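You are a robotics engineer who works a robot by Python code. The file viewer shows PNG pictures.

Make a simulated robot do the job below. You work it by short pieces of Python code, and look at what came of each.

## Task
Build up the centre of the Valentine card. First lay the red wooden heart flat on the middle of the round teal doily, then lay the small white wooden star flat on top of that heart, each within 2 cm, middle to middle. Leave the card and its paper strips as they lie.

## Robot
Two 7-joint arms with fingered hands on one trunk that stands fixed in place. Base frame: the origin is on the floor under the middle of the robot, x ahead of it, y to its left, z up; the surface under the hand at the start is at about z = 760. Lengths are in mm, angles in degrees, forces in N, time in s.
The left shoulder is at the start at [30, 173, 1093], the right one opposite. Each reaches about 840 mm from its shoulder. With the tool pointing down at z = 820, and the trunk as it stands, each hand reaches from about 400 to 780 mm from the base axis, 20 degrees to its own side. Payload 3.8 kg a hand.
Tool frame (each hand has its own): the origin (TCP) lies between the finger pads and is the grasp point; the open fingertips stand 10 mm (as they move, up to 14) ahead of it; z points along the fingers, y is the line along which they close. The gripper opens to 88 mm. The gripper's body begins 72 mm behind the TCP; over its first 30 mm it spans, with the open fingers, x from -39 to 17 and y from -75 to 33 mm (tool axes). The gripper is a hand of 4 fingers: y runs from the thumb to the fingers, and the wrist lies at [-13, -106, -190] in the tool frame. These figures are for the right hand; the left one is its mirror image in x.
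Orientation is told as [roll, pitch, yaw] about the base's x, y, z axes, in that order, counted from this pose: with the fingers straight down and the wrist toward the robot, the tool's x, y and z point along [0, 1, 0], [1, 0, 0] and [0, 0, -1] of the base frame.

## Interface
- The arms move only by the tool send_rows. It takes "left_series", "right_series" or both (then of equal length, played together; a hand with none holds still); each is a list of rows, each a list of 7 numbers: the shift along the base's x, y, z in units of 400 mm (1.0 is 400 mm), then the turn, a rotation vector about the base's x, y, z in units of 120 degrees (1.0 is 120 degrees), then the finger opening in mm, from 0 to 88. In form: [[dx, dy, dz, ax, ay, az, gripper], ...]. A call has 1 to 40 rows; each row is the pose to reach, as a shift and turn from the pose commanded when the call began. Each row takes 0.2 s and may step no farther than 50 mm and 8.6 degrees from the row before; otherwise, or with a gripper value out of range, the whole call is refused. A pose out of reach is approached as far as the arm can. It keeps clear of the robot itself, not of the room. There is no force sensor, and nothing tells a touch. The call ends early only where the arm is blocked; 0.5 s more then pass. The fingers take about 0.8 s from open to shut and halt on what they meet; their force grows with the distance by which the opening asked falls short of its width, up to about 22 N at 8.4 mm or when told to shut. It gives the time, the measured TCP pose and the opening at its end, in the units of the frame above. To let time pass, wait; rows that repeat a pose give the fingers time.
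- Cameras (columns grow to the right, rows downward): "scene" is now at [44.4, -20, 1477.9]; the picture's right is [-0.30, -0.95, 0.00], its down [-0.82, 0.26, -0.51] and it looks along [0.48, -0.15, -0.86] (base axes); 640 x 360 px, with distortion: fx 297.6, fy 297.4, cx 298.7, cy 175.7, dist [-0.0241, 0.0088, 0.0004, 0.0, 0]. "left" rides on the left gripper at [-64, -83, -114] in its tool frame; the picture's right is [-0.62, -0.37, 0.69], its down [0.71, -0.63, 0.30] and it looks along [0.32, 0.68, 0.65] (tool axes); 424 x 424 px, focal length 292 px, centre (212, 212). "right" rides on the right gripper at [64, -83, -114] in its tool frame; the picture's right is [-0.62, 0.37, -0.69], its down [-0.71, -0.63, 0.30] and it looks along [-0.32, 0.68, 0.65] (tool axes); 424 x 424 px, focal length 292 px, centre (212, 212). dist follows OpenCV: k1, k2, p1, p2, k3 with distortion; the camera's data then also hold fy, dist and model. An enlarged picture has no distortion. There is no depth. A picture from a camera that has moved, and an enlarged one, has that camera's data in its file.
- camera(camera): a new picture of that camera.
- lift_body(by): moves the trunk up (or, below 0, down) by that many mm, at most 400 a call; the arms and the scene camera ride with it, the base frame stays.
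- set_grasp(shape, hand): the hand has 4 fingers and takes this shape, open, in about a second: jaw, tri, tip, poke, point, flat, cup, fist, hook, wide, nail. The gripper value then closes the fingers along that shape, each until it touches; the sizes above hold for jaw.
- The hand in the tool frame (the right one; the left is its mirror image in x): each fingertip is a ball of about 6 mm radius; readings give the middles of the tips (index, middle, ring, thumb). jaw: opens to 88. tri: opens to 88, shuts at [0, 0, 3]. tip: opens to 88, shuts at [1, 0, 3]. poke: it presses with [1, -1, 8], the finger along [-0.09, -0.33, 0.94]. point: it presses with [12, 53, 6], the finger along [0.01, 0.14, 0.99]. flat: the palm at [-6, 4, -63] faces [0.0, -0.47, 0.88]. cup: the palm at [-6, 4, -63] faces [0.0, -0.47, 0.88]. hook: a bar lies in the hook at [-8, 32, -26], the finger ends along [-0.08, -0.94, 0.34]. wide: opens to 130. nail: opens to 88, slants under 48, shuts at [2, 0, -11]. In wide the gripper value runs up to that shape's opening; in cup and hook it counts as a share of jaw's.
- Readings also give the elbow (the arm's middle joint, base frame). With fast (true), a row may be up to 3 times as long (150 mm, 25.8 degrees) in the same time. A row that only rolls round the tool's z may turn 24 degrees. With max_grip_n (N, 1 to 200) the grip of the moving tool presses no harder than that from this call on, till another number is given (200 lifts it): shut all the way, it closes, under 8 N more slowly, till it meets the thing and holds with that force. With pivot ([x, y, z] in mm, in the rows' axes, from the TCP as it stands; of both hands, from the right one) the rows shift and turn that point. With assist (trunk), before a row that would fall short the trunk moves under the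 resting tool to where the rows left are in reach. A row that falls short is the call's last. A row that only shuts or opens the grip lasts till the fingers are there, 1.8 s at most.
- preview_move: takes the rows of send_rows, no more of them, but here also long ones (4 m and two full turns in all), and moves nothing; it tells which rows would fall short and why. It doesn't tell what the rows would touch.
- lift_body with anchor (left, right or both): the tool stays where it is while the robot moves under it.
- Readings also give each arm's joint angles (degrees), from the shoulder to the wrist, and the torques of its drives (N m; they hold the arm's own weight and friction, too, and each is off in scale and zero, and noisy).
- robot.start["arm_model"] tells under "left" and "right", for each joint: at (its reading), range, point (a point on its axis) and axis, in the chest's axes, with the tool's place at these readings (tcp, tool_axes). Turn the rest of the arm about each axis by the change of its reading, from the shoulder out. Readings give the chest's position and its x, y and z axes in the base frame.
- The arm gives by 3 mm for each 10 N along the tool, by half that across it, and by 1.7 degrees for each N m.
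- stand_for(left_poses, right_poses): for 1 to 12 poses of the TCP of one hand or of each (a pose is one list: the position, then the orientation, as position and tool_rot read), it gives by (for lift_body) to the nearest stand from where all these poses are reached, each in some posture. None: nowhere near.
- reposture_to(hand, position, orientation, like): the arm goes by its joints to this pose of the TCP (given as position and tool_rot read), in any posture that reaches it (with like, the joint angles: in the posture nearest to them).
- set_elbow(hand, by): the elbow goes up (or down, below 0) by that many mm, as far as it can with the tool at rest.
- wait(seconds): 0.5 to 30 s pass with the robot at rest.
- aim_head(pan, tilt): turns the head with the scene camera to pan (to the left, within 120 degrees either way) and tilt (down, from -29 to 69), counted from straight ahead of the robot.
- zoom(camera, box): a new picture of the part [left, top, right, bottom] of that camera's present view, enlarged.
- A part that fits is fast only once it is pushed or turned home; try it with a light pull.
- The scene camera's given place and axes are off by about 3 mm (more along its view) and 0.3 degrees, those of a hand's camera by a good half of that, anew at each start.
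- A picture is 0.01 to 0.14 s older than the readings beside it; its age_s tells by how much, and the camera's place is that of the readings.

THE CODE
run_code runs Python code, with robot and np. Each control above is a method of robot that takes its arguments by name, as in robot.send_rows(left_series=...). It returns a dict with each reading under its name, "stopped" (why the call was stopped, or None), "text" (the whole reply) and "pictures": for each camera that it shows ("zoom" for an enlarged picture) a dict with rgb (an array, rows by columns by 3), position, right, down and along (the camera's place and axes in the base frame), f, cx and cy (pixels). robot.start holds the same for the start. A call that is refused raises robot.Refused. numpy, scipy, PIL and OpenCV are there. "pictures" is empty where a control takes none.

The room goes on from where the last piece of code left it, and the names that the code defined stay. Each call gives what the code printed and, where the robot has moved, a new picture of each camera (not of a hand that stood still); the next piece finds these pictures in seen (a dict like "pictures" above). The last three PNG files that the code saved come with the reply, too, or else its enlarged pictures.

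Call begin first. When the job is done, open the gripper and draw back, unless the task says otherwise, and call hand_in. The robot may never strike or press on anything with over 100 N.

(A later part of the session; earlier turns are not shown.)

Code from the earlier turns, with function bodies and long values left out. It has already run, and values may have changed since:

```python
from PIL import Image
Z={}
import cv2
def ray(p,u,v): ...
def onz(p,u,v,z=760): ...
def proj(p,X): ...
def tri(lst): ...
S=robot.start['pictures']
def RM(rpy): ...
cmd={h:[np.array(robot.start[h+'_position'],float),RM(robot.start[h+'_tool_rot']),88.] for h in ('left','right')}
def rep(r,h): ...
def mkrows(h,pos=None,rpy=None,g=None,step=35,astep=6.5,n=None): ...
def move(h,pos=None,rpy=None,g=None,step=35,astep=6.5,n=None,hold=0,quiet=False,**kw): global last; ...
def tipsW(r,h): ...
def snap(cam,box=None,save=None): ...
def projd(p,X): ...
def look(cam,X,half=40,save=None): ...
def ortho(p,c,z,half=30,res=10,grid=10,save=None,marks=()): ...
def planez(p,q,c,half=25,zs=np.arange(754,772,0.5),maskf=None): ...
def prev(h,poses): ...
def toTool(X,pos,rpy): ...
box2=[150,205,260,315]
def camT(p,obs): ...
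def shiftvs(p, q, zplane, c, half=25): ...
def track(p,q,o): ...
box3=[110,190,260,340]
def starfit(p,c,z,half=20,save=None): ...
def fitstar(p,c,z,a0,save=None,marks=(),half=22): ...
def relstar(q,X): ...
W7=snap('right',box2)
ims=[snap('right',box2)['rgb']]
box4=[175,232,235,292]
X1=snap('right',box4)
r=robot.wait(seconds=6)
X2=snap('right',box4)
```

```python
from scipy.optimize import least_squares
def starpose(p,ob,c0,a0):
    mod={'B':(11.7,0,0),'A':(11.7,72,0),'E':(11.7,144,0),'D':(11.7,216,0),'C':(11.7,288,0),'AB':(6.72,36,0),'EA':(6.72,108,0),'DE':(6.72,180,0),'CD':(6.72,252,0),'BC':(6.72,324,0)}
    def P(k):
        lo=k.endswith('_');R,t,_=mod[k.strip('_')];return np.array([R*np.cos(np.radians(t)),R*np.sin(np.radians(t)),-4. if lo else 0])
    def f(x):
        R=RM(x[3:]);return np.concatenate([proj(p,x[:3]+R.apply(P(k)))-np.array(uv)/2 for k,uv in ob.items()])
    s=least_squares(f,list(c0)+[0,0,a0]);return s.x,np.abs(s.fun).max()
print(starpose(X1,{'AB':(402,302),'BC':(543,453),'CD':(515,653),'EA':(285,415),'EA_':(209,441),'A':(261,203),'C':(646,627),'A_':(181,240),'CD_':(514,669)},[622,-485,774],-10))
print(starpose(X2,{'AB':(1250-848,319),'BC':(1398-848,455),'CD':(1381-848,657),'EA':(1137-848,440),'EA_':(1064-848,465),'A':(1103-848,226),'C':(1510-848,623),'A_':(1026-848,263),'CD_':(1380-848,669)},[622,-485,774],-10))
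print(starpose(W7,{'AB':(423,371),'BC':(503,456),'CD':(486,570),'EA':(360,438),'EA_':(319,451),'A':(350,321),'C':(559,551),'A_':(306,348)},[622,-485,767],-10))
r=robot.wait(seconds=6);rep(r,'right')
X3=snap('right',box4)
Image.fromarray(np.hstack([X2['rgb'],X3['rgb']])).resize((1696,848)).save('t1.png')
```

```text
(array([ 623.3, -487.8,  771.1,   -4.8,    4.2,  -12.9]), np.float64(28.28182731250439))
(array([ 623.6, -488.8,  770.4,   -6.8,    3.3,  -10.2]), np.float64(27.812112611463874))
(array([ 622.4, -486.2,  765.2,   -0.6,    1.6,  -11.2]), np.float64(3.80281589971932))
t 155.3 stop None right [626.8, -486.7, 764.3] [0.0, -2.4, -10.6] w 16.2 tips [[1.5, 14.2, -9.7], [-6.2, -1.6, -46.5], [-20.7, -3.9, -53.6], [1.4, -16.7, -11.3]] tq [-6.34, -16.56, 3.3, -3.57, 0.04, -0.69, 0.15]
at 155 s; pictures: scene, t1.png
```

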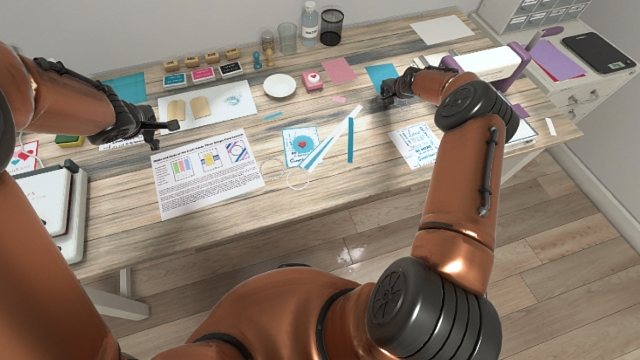

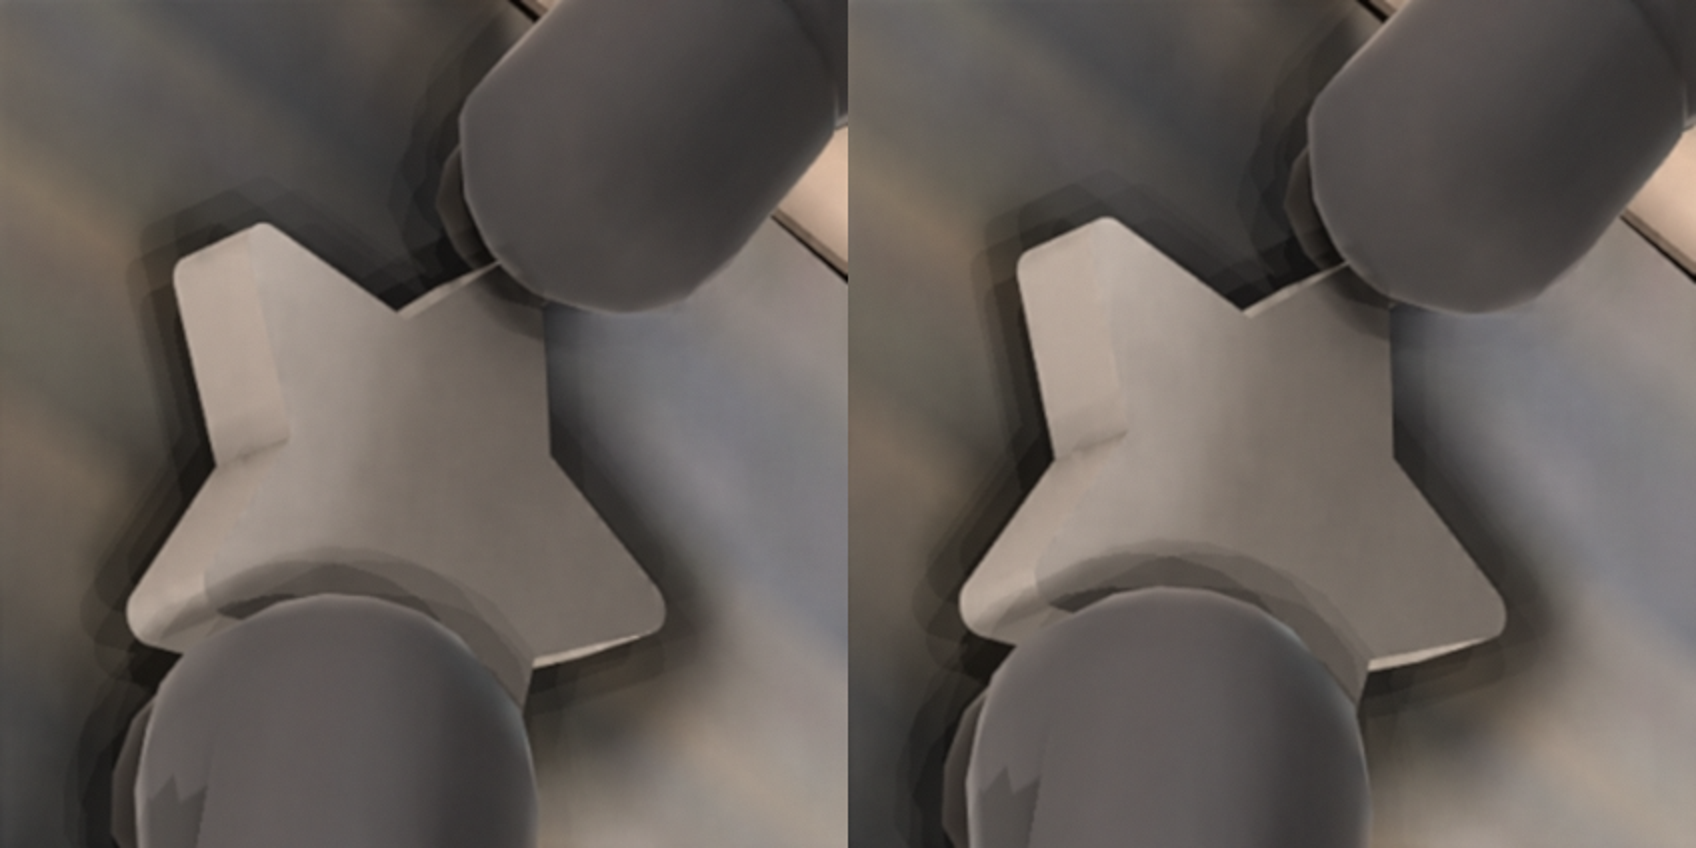

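```python
x,e=starpose(X3,{'AB':(1247-848,317),'BC':(1394-848,457),'CD':(1369-848,659),'EA':(1128-848,432),'EA_':(1055-848,458),'A':(1099-848,220),'C':(1503-848,628),'A_':(1021-848,257),'E_':(964-848,618)},[622,-485,774],-10)
print(x,e,toTool(x[:3],[626.8,-486.7,764.3],[0,-2.4,-10.6]))
print('strip end',onz(Z['card'],465,27))
move('right',[635,-470,790],step=8)
move('right',[665,-385,792],step=20)
move('right',[625,-270,792],step=22)
r=move('right',[548,-186,795],step=22)
robot.wait(seconds=0.5)
X4=snap('right',box4)
X5=snap('right',box3)
Image.fromarray(np.hstack([X3['rgb'],X4['rgb']])).resize((1696,848)).save('t1.png')
Image.fromarray(np.hstack([ortho(X5,[543,-184],z,30,12,10) for z in (768.5,)])).save('o.png')
```

```text
[ 621.7 -486.8  772.3   -1.6    1.9   -9.9] 2.7159872473430937 [-1.  -4.6 -8.2]
strip end [ 631.6 -412.6  760. ]
t 156.6 stop None right [636.6, -468.7, 791.0] [0.0, -2.4, -10.6] w 16.2 tips [[1.5, 14.2, -9.7], [-6.2, -1.6, -46.5], [-20.7, -3.9, -53.6], [1.4, -16.7, -11.3]] tq [-7.13, -17.01, 3.07, -3.98, 0.07, -0.64, 0.19]
t 158.1 stop None right [665.6, -385.4, 790.7] [0.0, -2.4, -10.6] w 16.2 tips [[2.3, 12.8, -9.6], [-6.2, -1.6, -46.5], [-20.7, -3.9, -53.6], [1.4, -16.7, -11.3]] tq [-6.69, -16.19, 2.39, -4.11, -0.01, -0.66, 0.08]
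t 159.7 stop None right [625.0, -270.1, 792.9] [0.0, -2.5, -10.6] w 16.0 tips [[2.3, 12.8, -9.6], [-6.2, -1.6, -46.5], [-20.7, -3.9, -53.6], [1.4, -16.7, -11.3]] tq [-6.65, -13.88, 0.69, -3.84, -0.08, -0.59, 0.1]
t 161.3 stop None right [547.3, -185.0, 795.3] [0.0, -2.5, -10.6] w 16.0 tips [[2.3, 12.8, -9.6], [-6.2, -1.6, -46.5], [-20.7, -3.9, -53.6], [1.4, -16.7, -11.3]] tq [-5.82, -11.92, -0.53, -2.35, -0.1, -0.58, 0.16]
at 162 s; pictures: scene, right, t1.png, o.png
```

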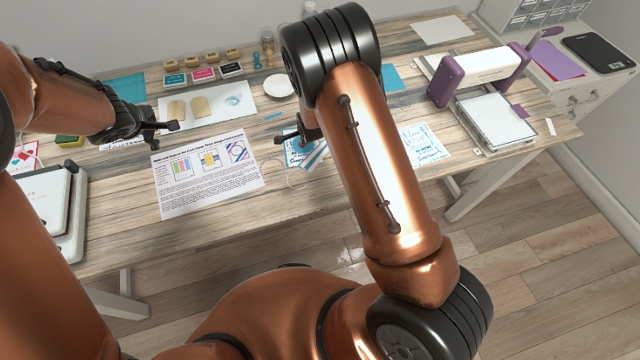

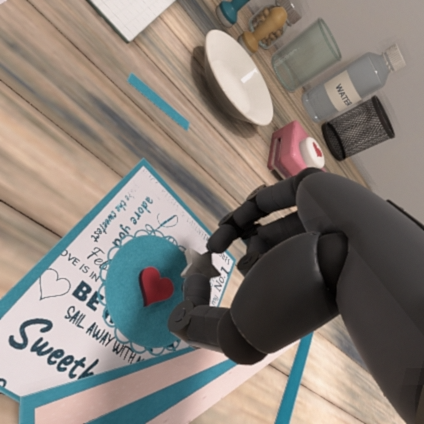

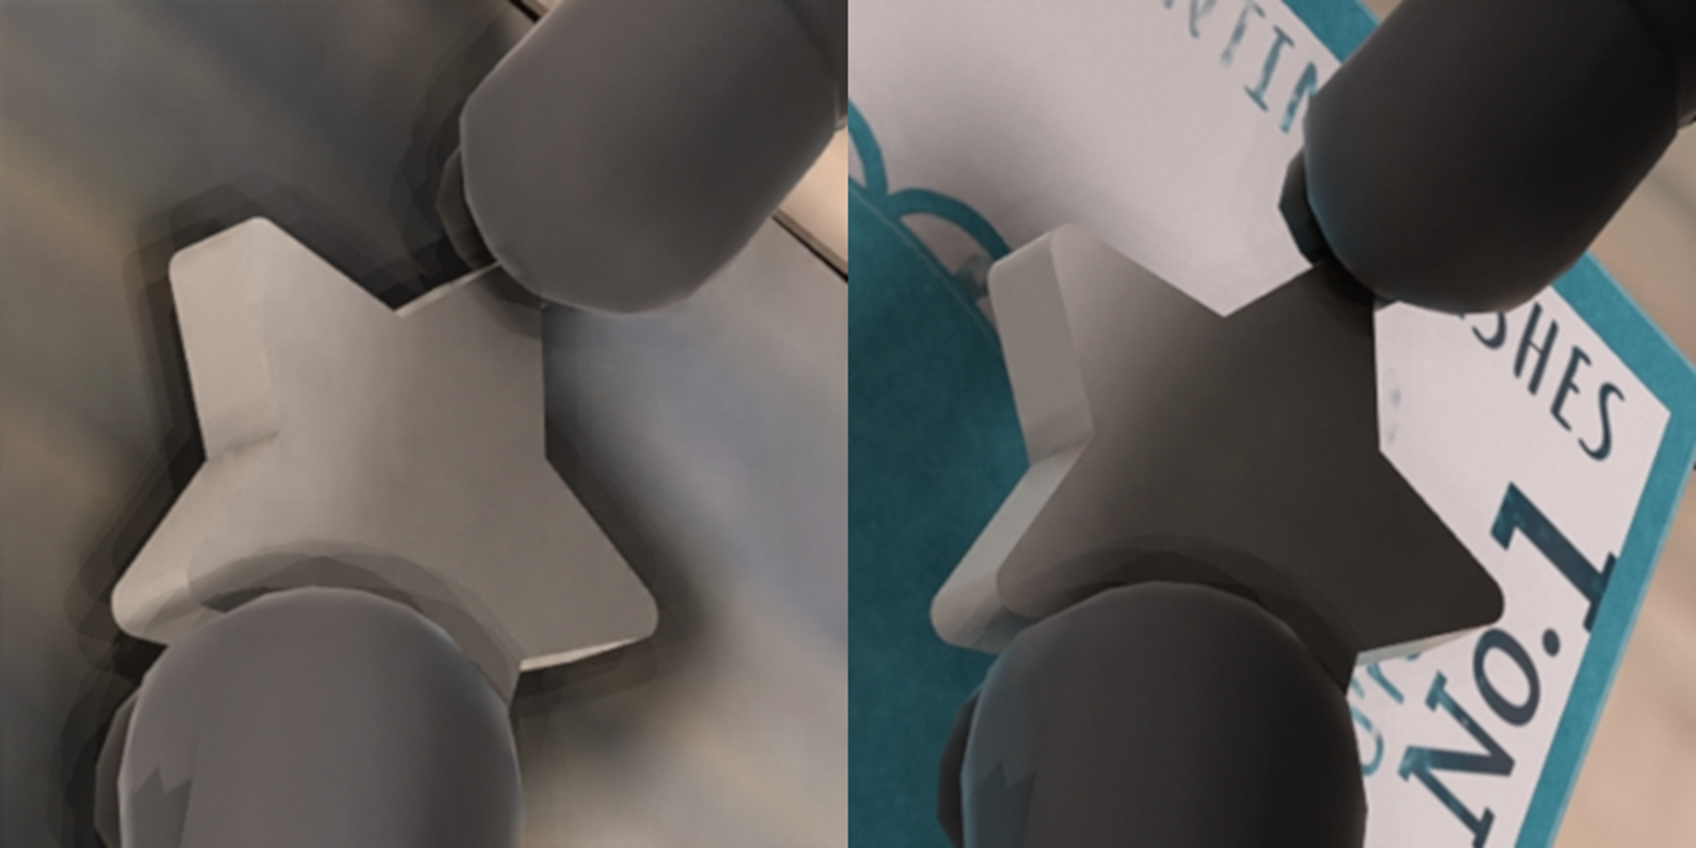

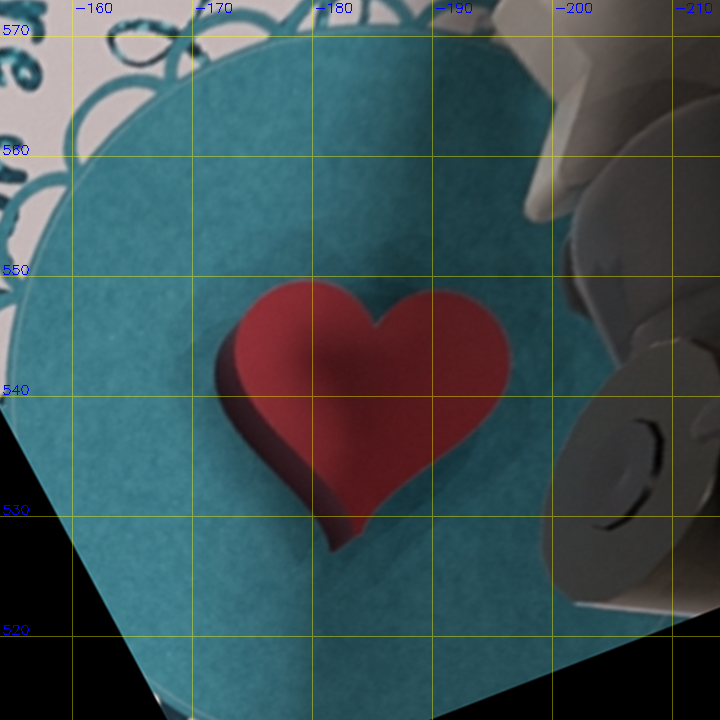

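```python
r=robot.wait(seconds=0.5)
tcp=np.array(r['right_position'])
x,e=starpose(X4,{'AB':(1225-848,318),'BC':(1381-848,449),'CD':(1357-848,654),'EA':(1093-848,436),'EA_':(1030-848,464),'A':(1058-848,229),'C':(1501-848,616),'A_':(992-848,266),'E_':(936-848,628),'E':(1001-848,598)},[543,-185,803],-10)
print(x,e,x[:3]-tcp)
u,v=proj(X4,x[:3]);c10=onz(X4,u,v,tcp[2]+10);print('offset',c10-tcp)
def heartc(p,z,c=(541,-185)):
    im=ortho(p,c,z,20,10,0).astype(int)
    m=((im[...,0]>1.9*im[...,1])&(im[...,0]>55)).astype('u1')
    cs,_=cv2.findContours(m,cv2.RETR_EXTERNAL,cv2.CHAIN_APPROX_NONE);cc=max(cs,key=cv2.contourArea);M=cv2.moments(cc)
    return np.array([c[0]+20-M['m01']/M['m00']/10,c[1]+20-M['m10']/M['m00']/10]),M['m00']/100
hc,ar=heartc(X5,767.8);print(hc,ar)
tgt=hc+[-0.4,0]-(c10-tcp)[:2];print(tgt)
r=move('right',[tgt[0]-0.3,tgt[1]-1.0,767],step=5,hold=2)
X6=snap('right',box2)
Image.fromarray(X6['rgb']).resize((848,848)).save('t1.png')
Image.fromarray(np.hstack([ortho(X6,[541,-185],z,22,14,10) for z in (767.8,r['right_position'][2]+10)])).save('o.png')
S6=look('scene',[541,-185,768],22,'s1.png')
```

```text
[ 544.7 -185.6  804.5   -6.5   -0.5   -8.9] 2.914161578779556 [-2.9 -0.5  9.2]
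offset [-3.4  0.1 10. ]
[ 541.3 -185. ] 301.225
[ 544.4 -185.1]
t 163.9 stop None right [545.4, -186.2, 769.0] [0.0, -2.5, -10.6] w 16.0 tips [[2.3, 12.8, -9.6], [-6.2, -1.6, -46.5], [-20.7, -3.9, -53.6], [1.4, -16.7, -11.3]] tq [-6.45, -13.05, -0.93, -1.9, 0.02, -0.66, 0.14]
at 164 s; pictures: scene, right, t1.png, o.png, s1.png
```

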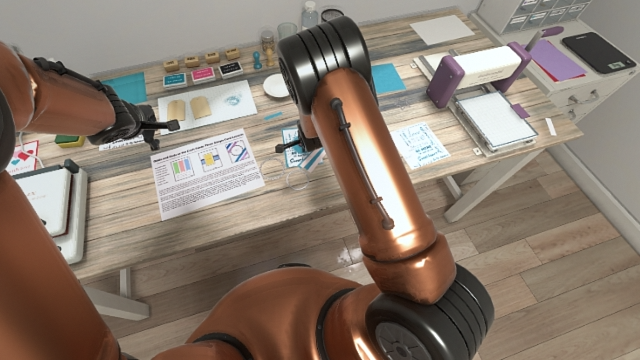

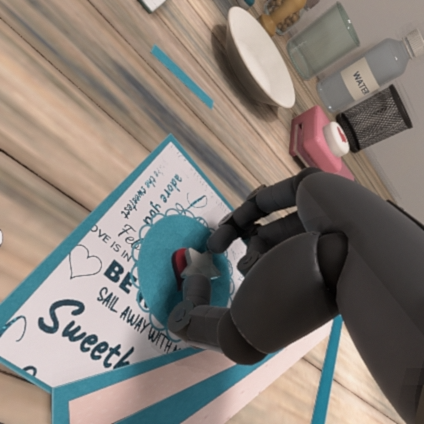

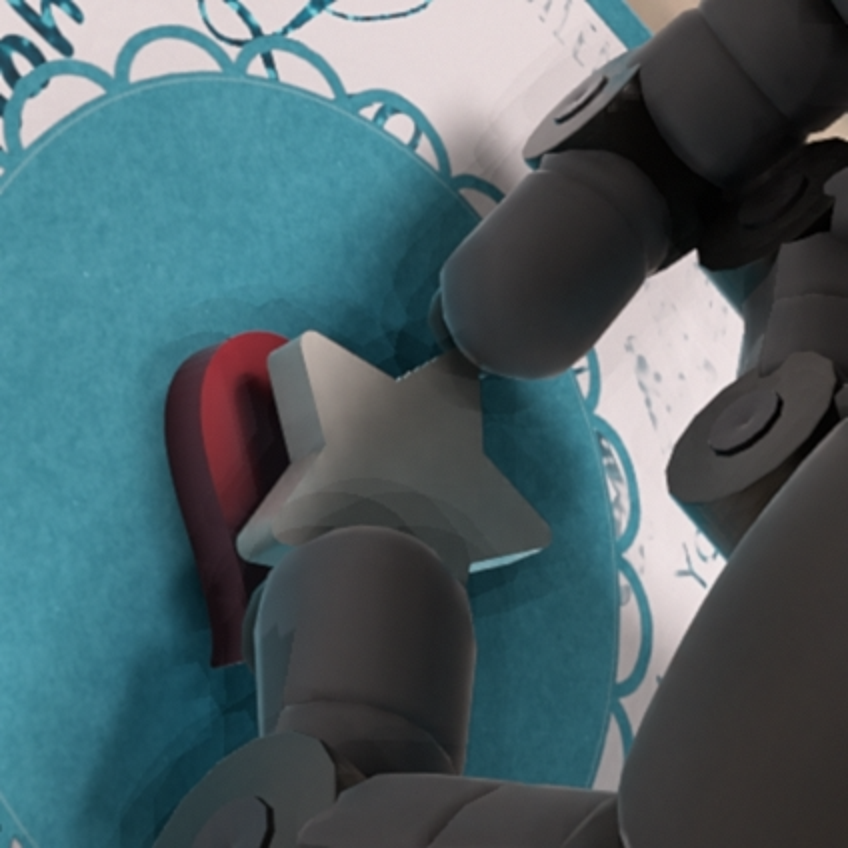

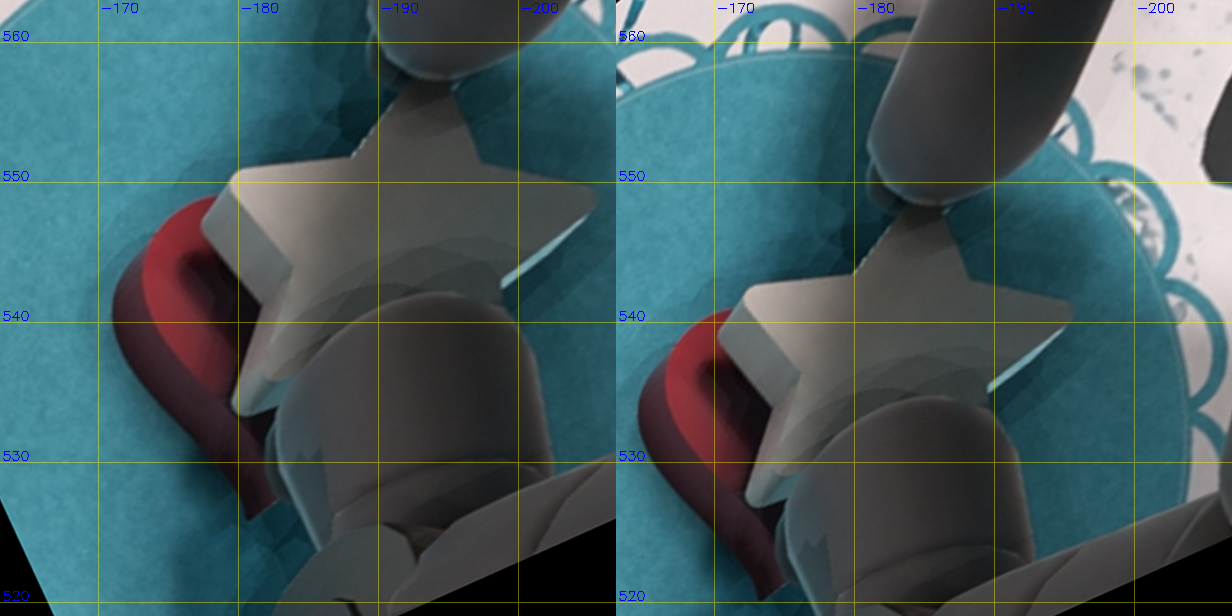

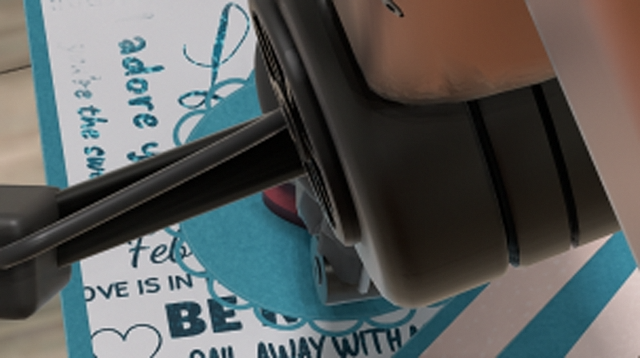

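```python
p=cmd['right'][0].copy();px,py=p[0]+2.0,p[1]-1.4
box5=[160,228,240,308]
ims=[]
for z in (764.5,762.7):
    r=move('right',[px,py,z],hold=2)
    X7=snap('right',box5);ims.append(X7['rgb'])
Image.fromarray(np.hstack(ims)).resize((1696,848)).save('t1.png')
Image.fromarray(np.hstack([ortho(X7,[541,-185],z,22,14,10) for z in (767.8,r['right_position'][2]+10)])).save('o.png')
```

```text
t 164.6 stop None right [545.0, -186.3, 766.0] [0.0, -2.5, -10.6] w 16.0 tips [[2.3, 12.8, -9.6], [-6.2, -1.6, -46.5], [-20.7, -3.9, -53.6], [1.4, -16.7, -11.3]] tq [-6.52, -12.56, -0.84, -1.75, 0.05, -0.73, 0.15]
t 165.3 stop None right [546.0, -185.3, 763.6] [0.0, -2.5, -10.6] w 16.0 tips [[2.3, 12.8, -9.6], [-6.2, -1.6, -46.5], [-20.7, -3.9, -53.6], [1.4, -16.7, -11.3]] tq [-6.48, -12.78, -0.58, -1.95, 0.03, -0.65, 0.13]
at 165 s; pictures: scene, right, t1.png, o.png
```

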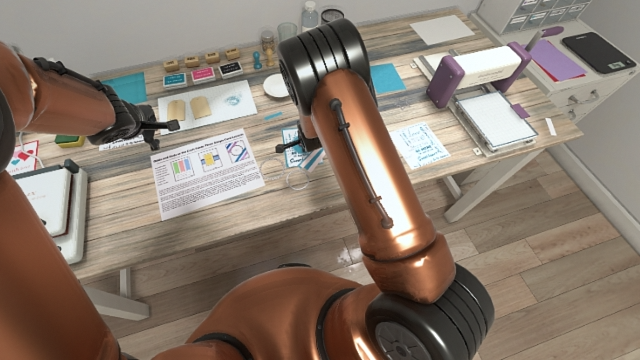

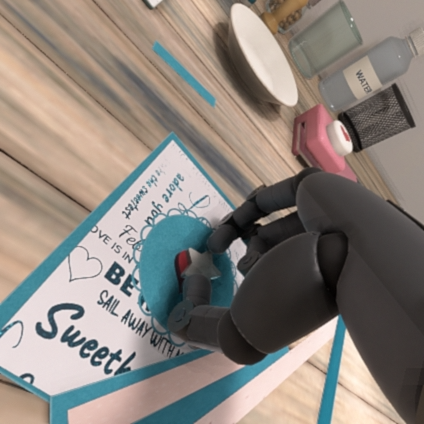

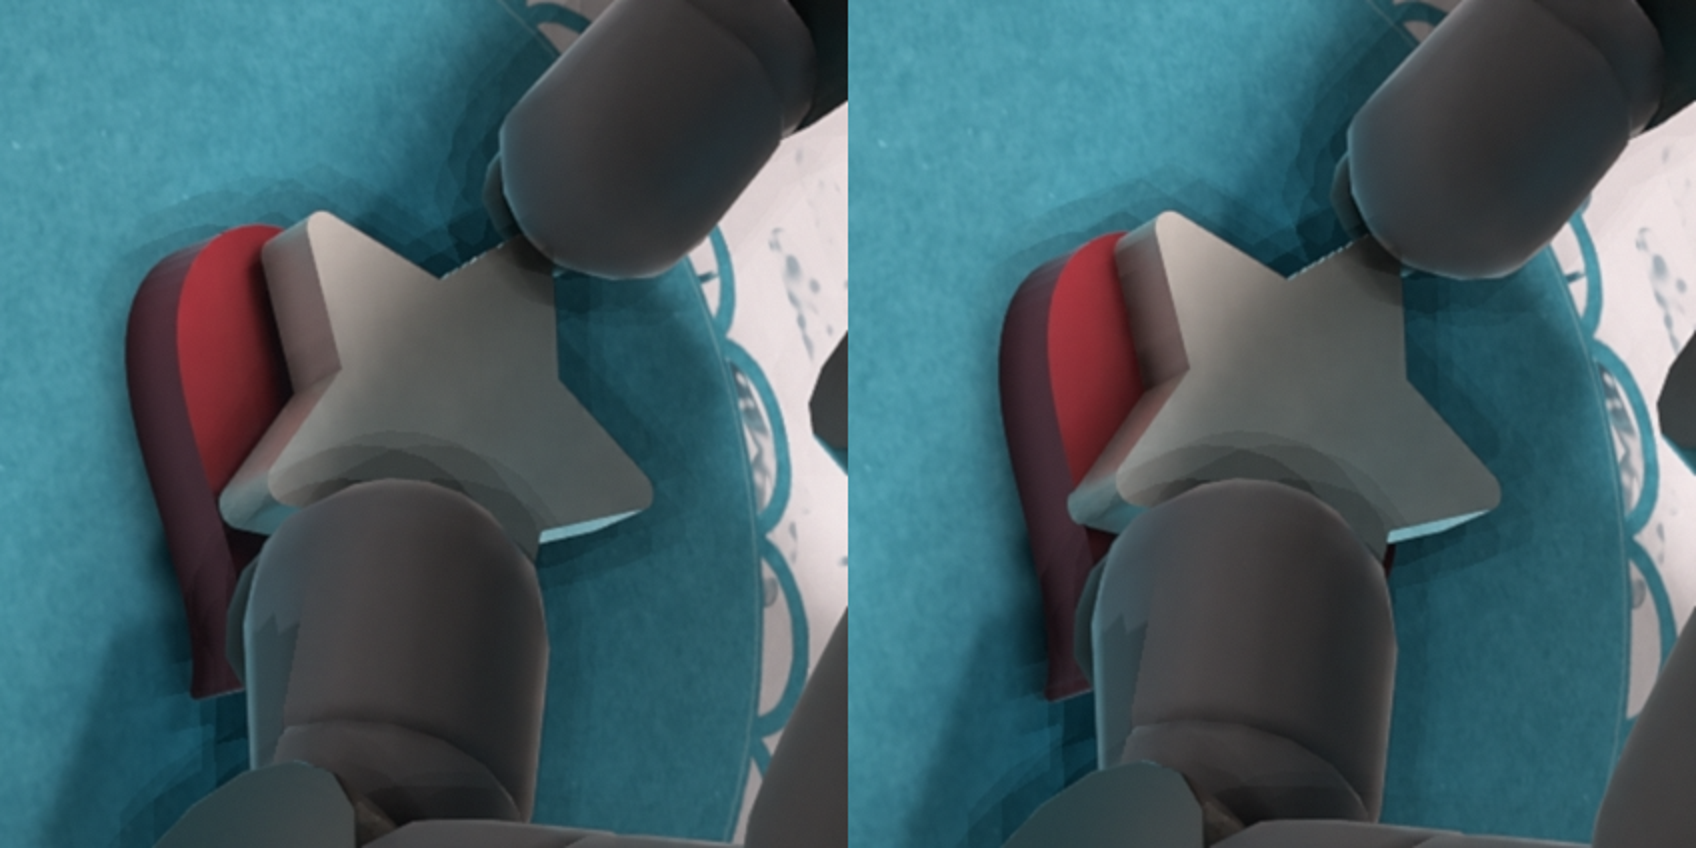

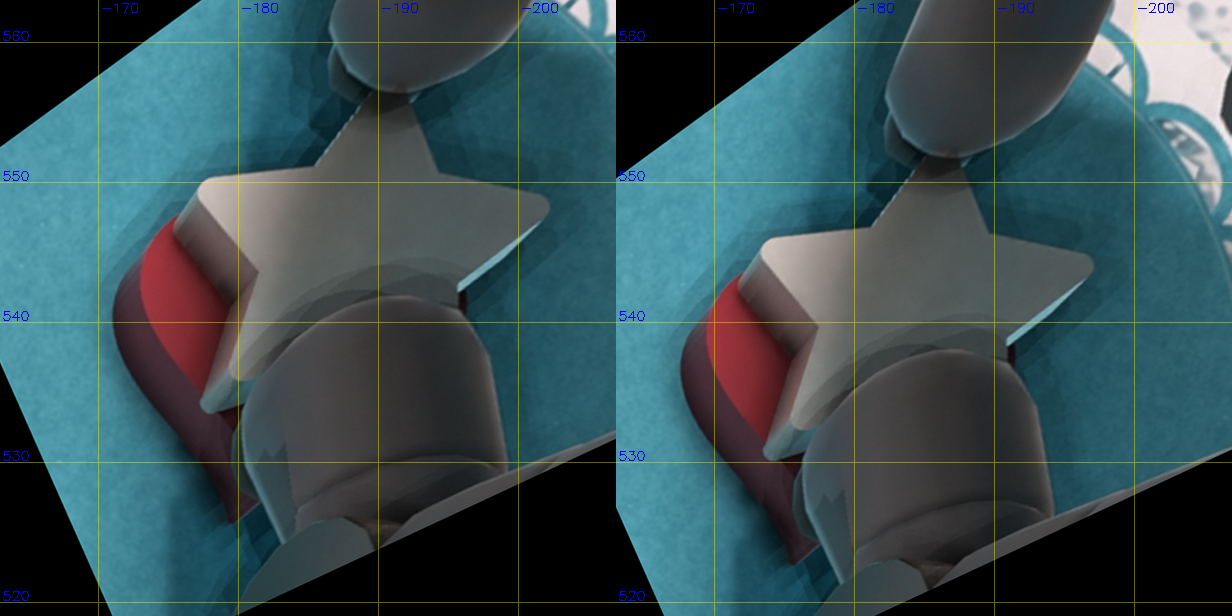

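```python
ims=[]
r=move('right',[px-0.4,py,763.4],hold=2)
ims.append(snap('right',box5)['rgb'])
r=move('right',g=21,hold=2)
ims.append(snap('right',box5)['rgb'])
r=move('right',g=28,hold=2)
X8=snap('right',box5);ims.append(X8['rgb'])
Image.fromarray(np.hstack(ims)).resize((1696,565)).save('t1.png')
```

```text
t 166.1 stop None right [545.6, -187.8, 764.3] [0.0, -2.5, -10.6] w 16.0 tips [[2.3, 12.8, -9.6], [-6.2, -1.6, -46.5], [-20.7, -3.9, -53.6], [1.4, -16.7, -11.3]] tq [-6.34, -13.02, -0.83, -1.97, 0.03, -0.71, 0.06]
t 167.4 stop None right [545.7, -187.7, 764.6] [0.0, -2.5, -10.6] w 20.2 tips [[2.0, 15.6, -10.7], [-7.5, -2.9, -40.0], [-20.2, -5.7, -47.5], [1.8, -17.7, -11.3]] tq [-6.45, -12.78, -0.64, -1.69, 0.07, -0.68, 0.11]
t 168.4 stop None right [545.7, -187.6, 764.6] [0.0, -2.5, -10.6] w 27.6 tips [[0.5, 20.0, -9.3], [-7.5, -2.9, -40.0], [-20.2, -5.7, -47.5], [0.9, -21.3, -11.4]] tq [-6.48, -12.75, -0.78, -1.64, 0.02, -0.67, 0.1]
at 168 s; pictures: scene, right, t1.png
```

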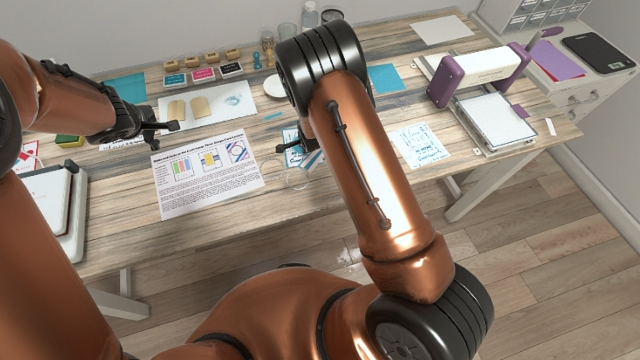

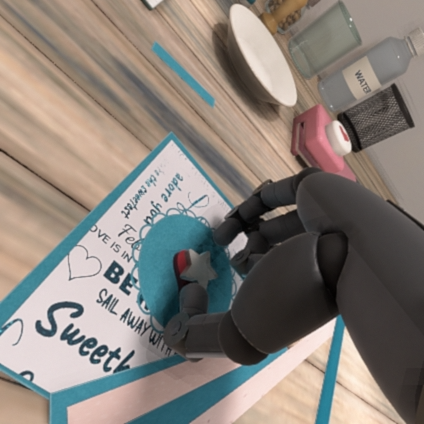

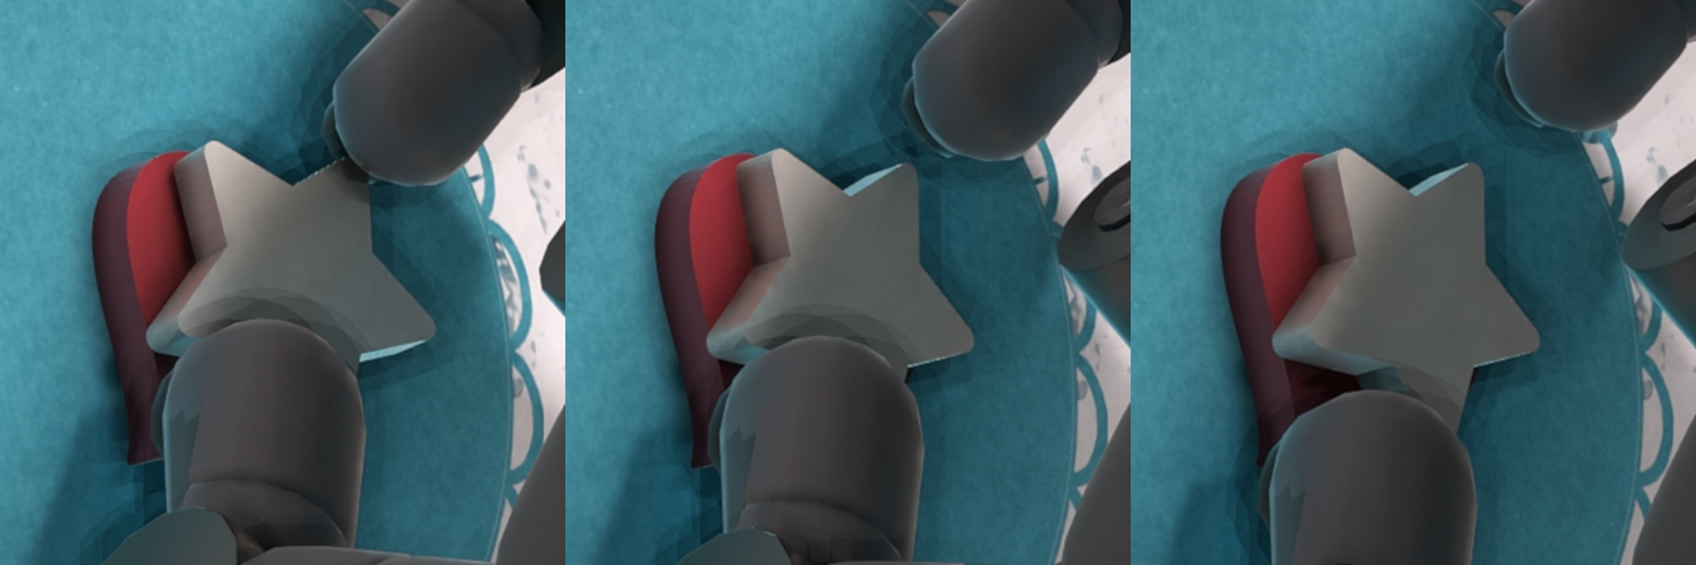

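```python
move('right',[px-0.4,py,772],step=3)
move('right',[px-0.4,py,805],step=10)
robot.wait(seconds=0.5)
F1=look('right',[541,-185,770],75)
move('right',[px-0.4,py,900],step=25)
move('right',[507,-330,1020],[0,0,0],step=35)
robot.wait(seconds=2)
F2=look('scene',[541,-185,765],22)
F3=snap('scene',[260,100,380,200])
Image.fromarray(np.hstack([F1['rgb'],cv2.resize(F2['rgb'],(758,424))])).save('t1.png')
Image.fromarray(np.hstack([ortho(F1,[541,-185],z,40,7,10) for z in (764,768,772)])).save('o.png')
Image.fromarray(np.hstack([ortho(p,[530,-220],760,220,1.8,0) for p in (Z['card'],F3)])).save('cmp.png')
```

```text
t 169.4 stop None right [547.6, -186.2, 772.8] [0.0, -2.5, -10.6] w 27.6 tips [[0.5, 20.0, -9.3], [-7.5, -2.9, -40.0], [-20.2, -5.7, -47.5], [0.9, -21.3, -11.4]] tq [-7.03, -12.97, -1.0, -1.94, 0.09, -0.61, 0.13]
t 170.7 stop None right [546.1, -187.3, 806.4] [0.0, -2.5, -10.6] w 27.6 tips [[0.5, 20.0, -9.3], [-7.5, -2.9, -40.0], [-20.2, -5.7, -47.5], [0.9, -21.3, -11.4]] tq [-6.21, -11.52, -0.47, -2.48, 0.01, -0.67, 0.14]
t 172.3 stop None right [545.3, -186.6, 901.2] [0.0, -2.5, -10.5] w 27.6 tips [[0.5, 20.0, -9.3], [-7.5, -2.9, -40.0], [-20.2, -5.7, -47.5], [0.9, -21.3, -11.4]] tq [-6.05, -9.45, -0.75, -3.09, 0.06, -0.65, 0.13]
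t 174.6 stop None right [505.6, -330.5, 1020.1] [0.0, 0.0, 0.0] w 27.6 tips [[0.5, 20.0, -9.3], [-7.5, -2.9, -40.0], [-20.2, -5.7, -47.5], [0.9, -21.3, -11.4]] tq [-4.73, -9.62, 2.88, -3.96, 0.07, -0.76, 0.09]
at 177 s; pictures: scene, right, t1.png, o.png, cmp.png
```

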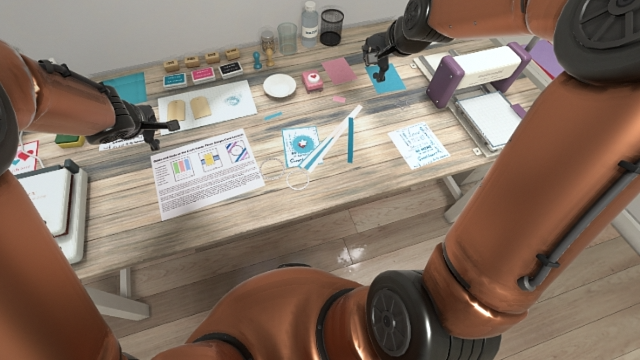

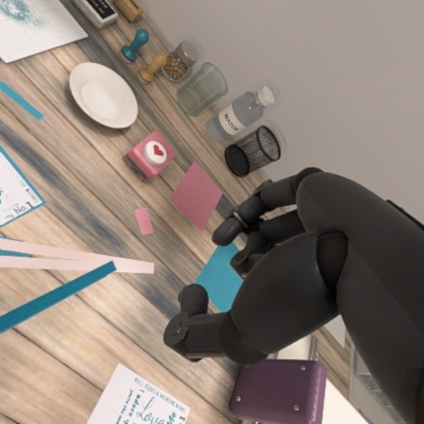

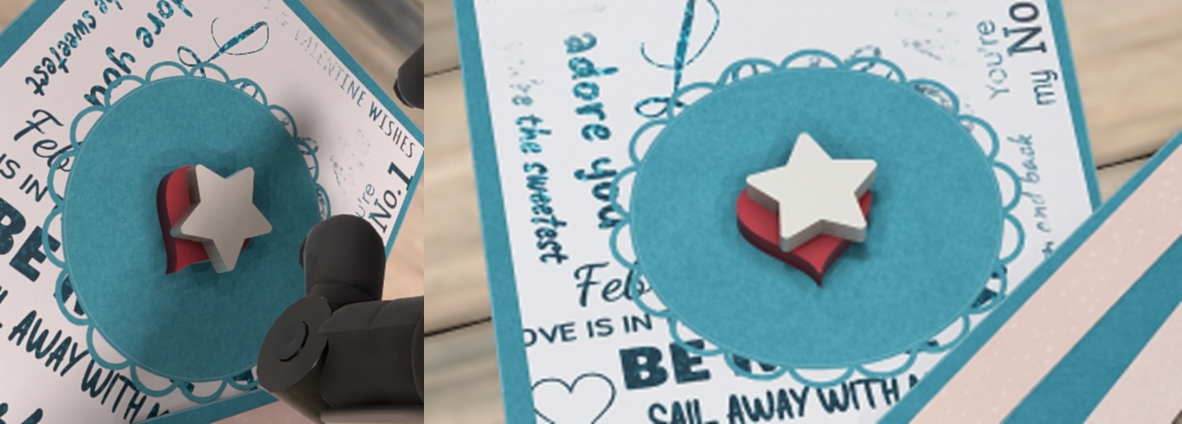

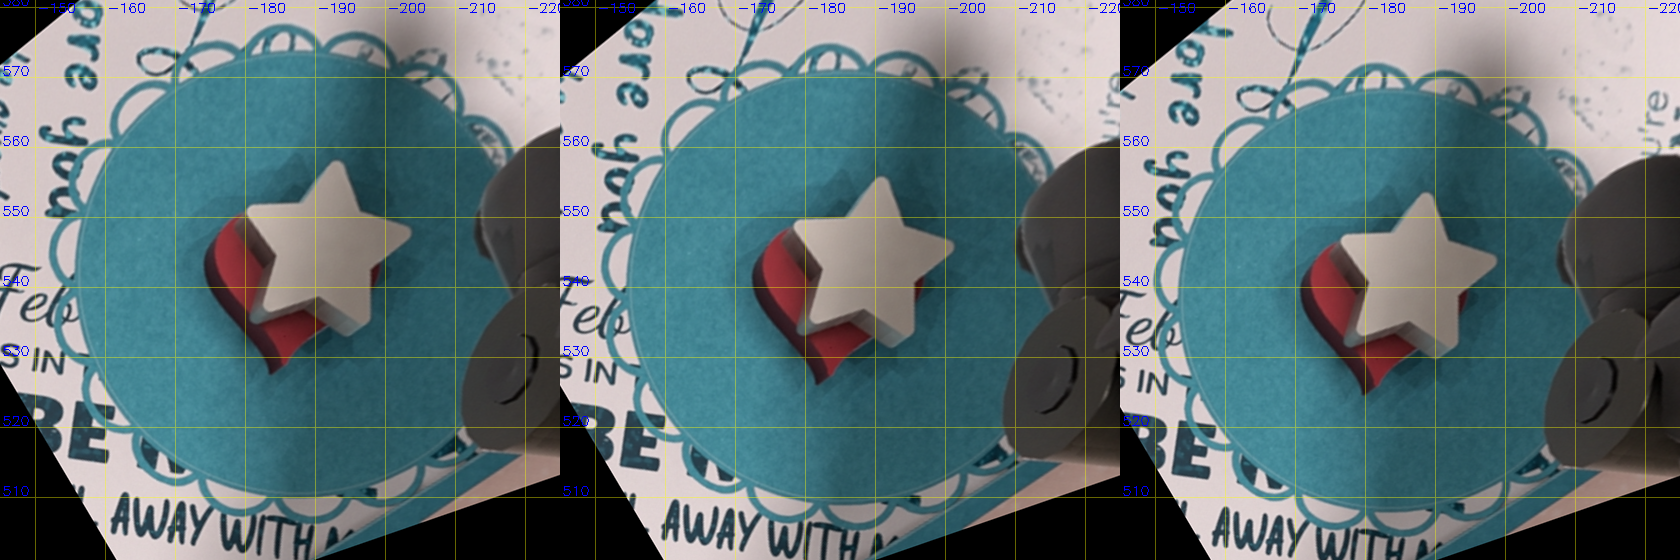

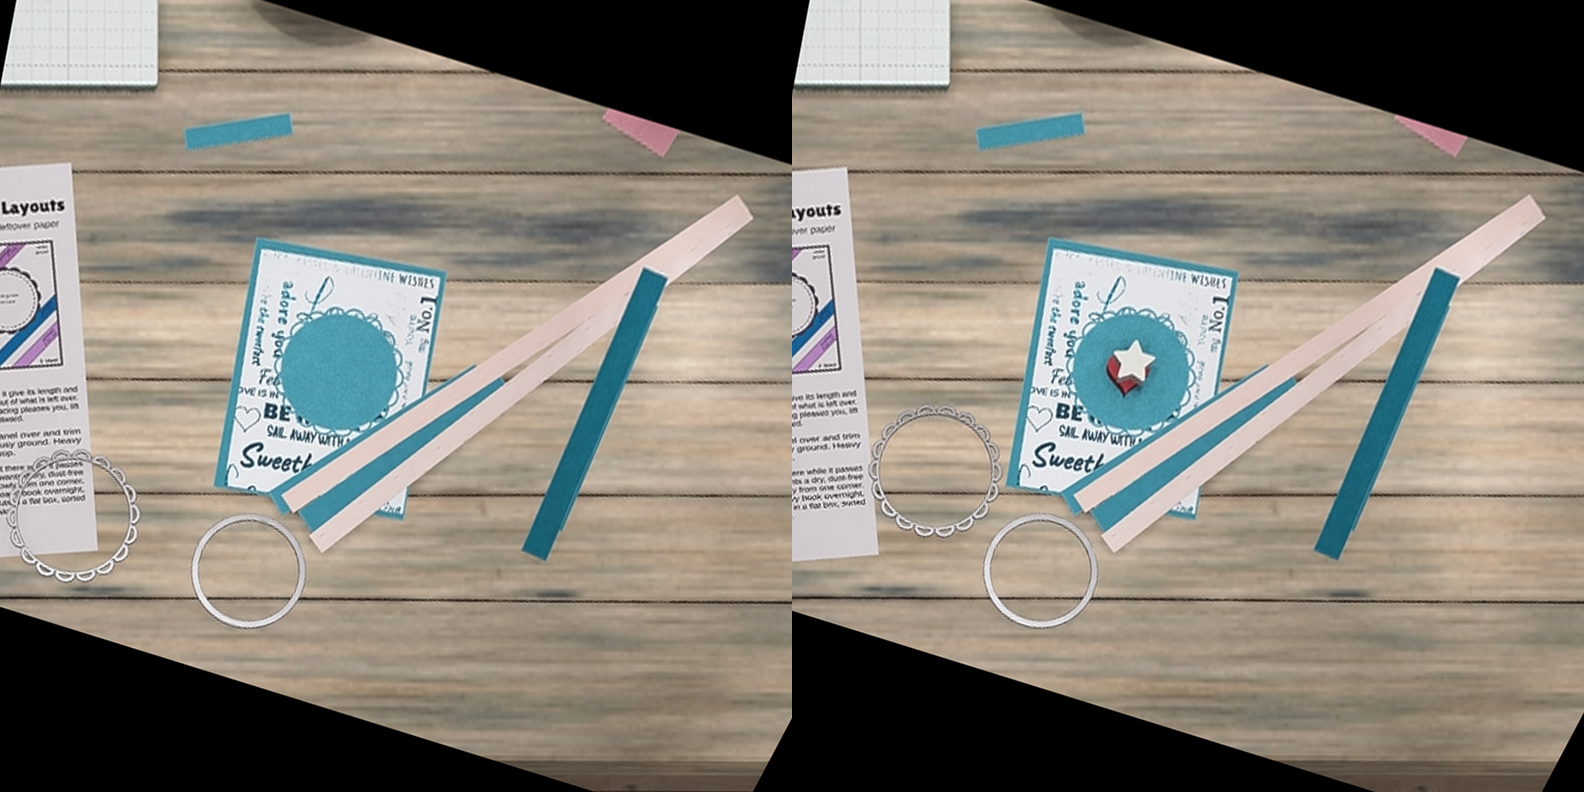

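```python
from scipy.ndimage import map_coordinates as mc
def ringfit(p,c,Rin):
    im=cv2.cvtColor(ortho(p,c,760.8,50,5,0),cv2.COLOR_RGB2GRAY).astype('f4')
    hp=cv2.GaussianBlur(im,(0,0),1.2)-cv2.GaussianBlur(im,(0,0),8)
    t=np.linspace(0,2*np.pi,360,endpoint=False);best=None
    for dx in np.arange(-4,4.01,.2):
        for dy in np.arange(-4,4.01,.2):
            Rs=np.arange(Rin-3,Rin+7,.4)[:,None]
            v=mc(hp,[(50-dx-Rs*np.cos(t))*5,(50-dy-Rs*np.sin(t))*5],order=1).mean(1)
            s=(v**2).sum()
            if best is None or s>best[0]: best=(s,c[0]+dx,c[1]+dy)
    return np.array(best[1:])
l0=ringfit(Z['card'],[463,-41],31);l1=ringfit(F3,[488,-80],31)
p0=ringfit(Z['card'],[433,-138],27);p1=ringfit(F3,[433,-138],27)
print('lacy',l0,l1,'plain',p0,p1,'moved',np.linalg.norm(l1-l0),np.linalg.norm(l1-l0-(p1-p0)))
G=snap('scene',[370,80,430,125])
Image.fromarray(np.hstack([ortho(p,[605,-545],760.8,50,6,10) for p in (Z['star'],G)])).save('o.png')
a=S['scene']['rgb'];b=snap('scene')['rgb']
Image.fromarray(np.vstack([a,b])).resize((1280,1440)).save('cmp.png')
```

```text
lacy [463.6 -40.4] [488.6 -79.4] plain [ 432.8 -137.8] [ 432.8 -137.8] moved 46.32493928760187 46.32493928760187
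at 177 s; pictures: o.png, cmp.png
```

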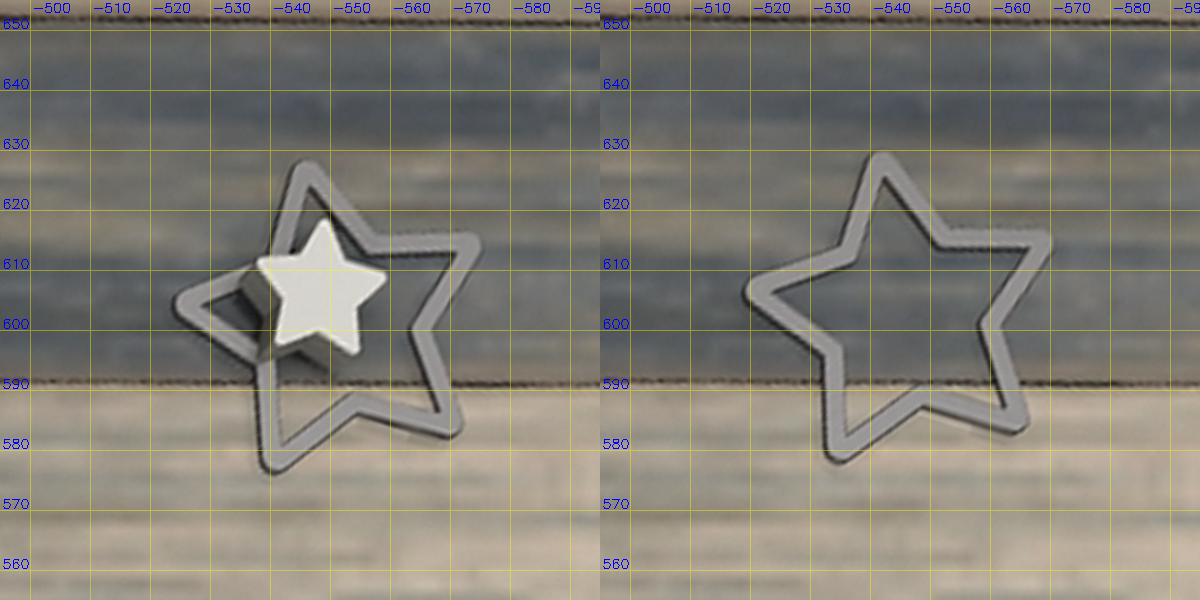

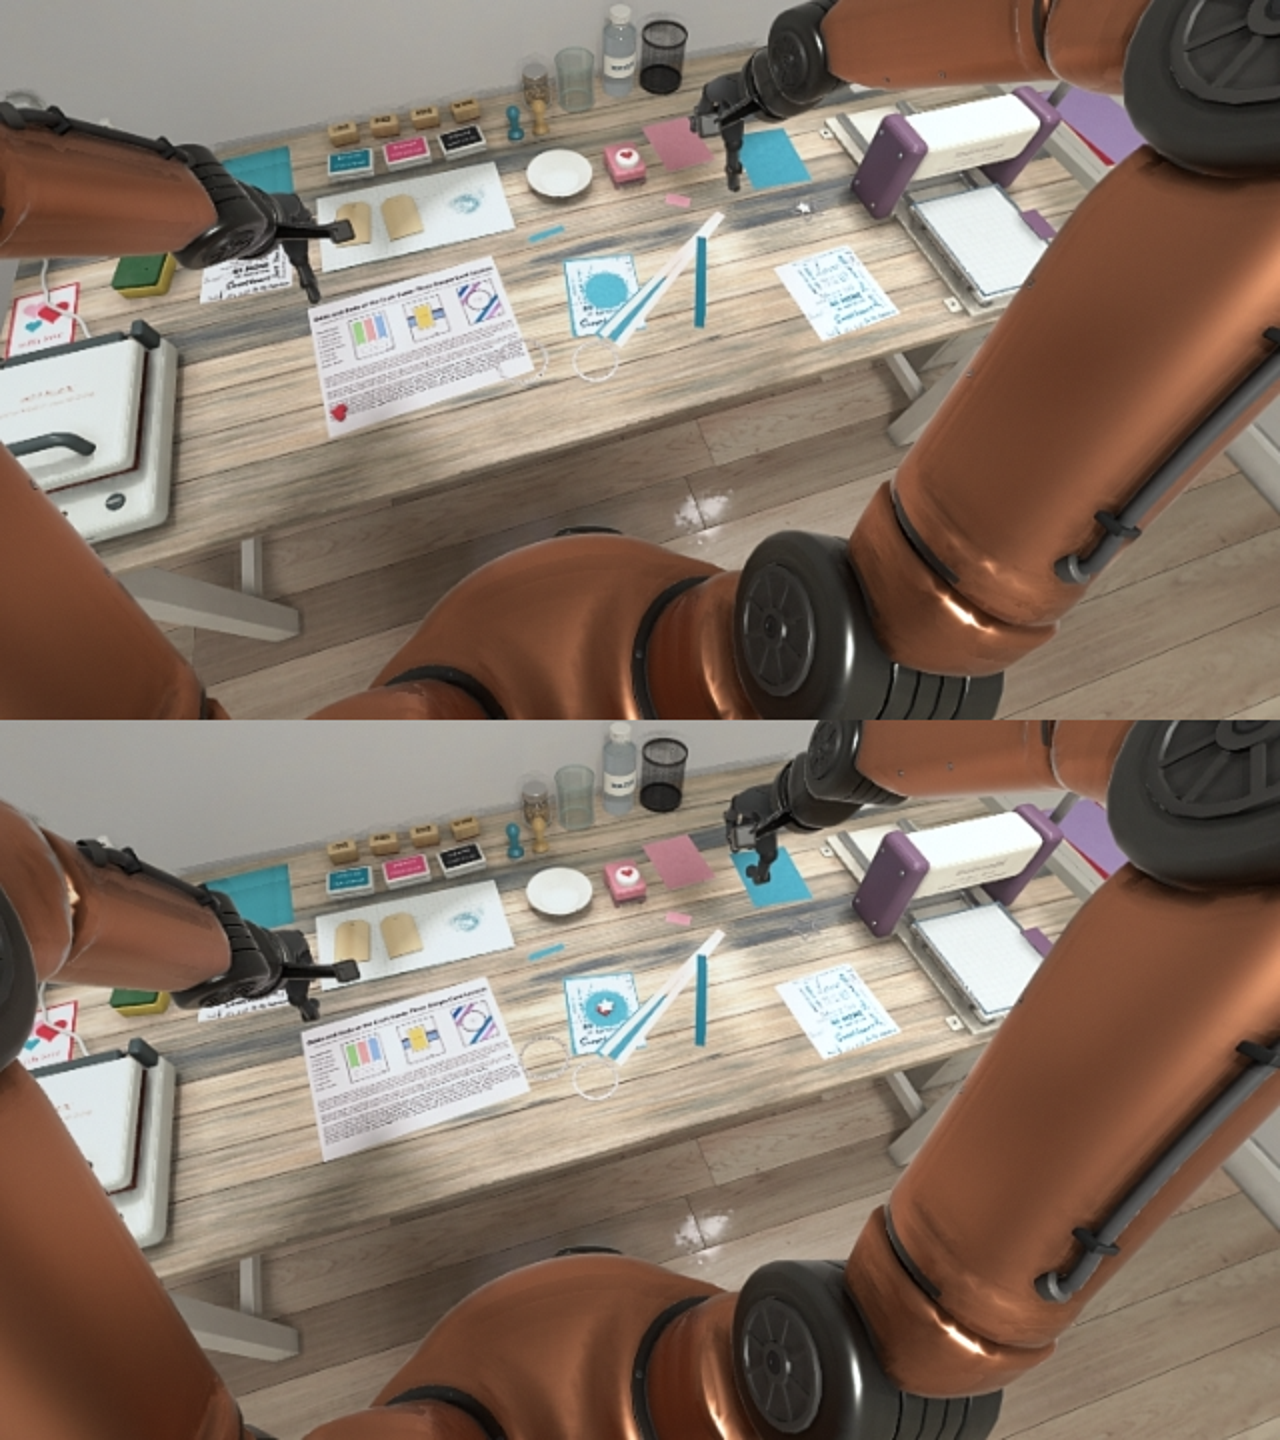

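```python
move('right',g=88,hold=3);move('left',g=88,hold=3)
robot.wait(seconds=3)
F4=look('scene',[541,-185,765],22,'final.png')
```

```text
t 182.4 stop None right [505.6, -330.5, 1020.1] [0.0, 0.0, 0.0] w 82.0 tips [[-0.1, 50.0, 2.4], [-7.5, -2.9, -40.0], [-20.2, -5.7, -47.5], [0.6, -49.8, 1.8]] tq [-4.75, -9.57, 2.62, -3.99, 0.05, -0.66, 0.11]
t 188.2 stop None left [521.2, 160.9, 952.7] [0.1, 0.2, 0.2] w 81.8 tips [[1.1, 48.7, 2.0], [7.0, -2.9, -39.7], [21.2, -5.9, -47.1], [-0.3, -50.5, 1.5]] tq [-4.08, -12.61, 0.15, -3.03, -0.18, -0.12, 0.03]
at 192 s; pictures: scene, right, left, final.png
```

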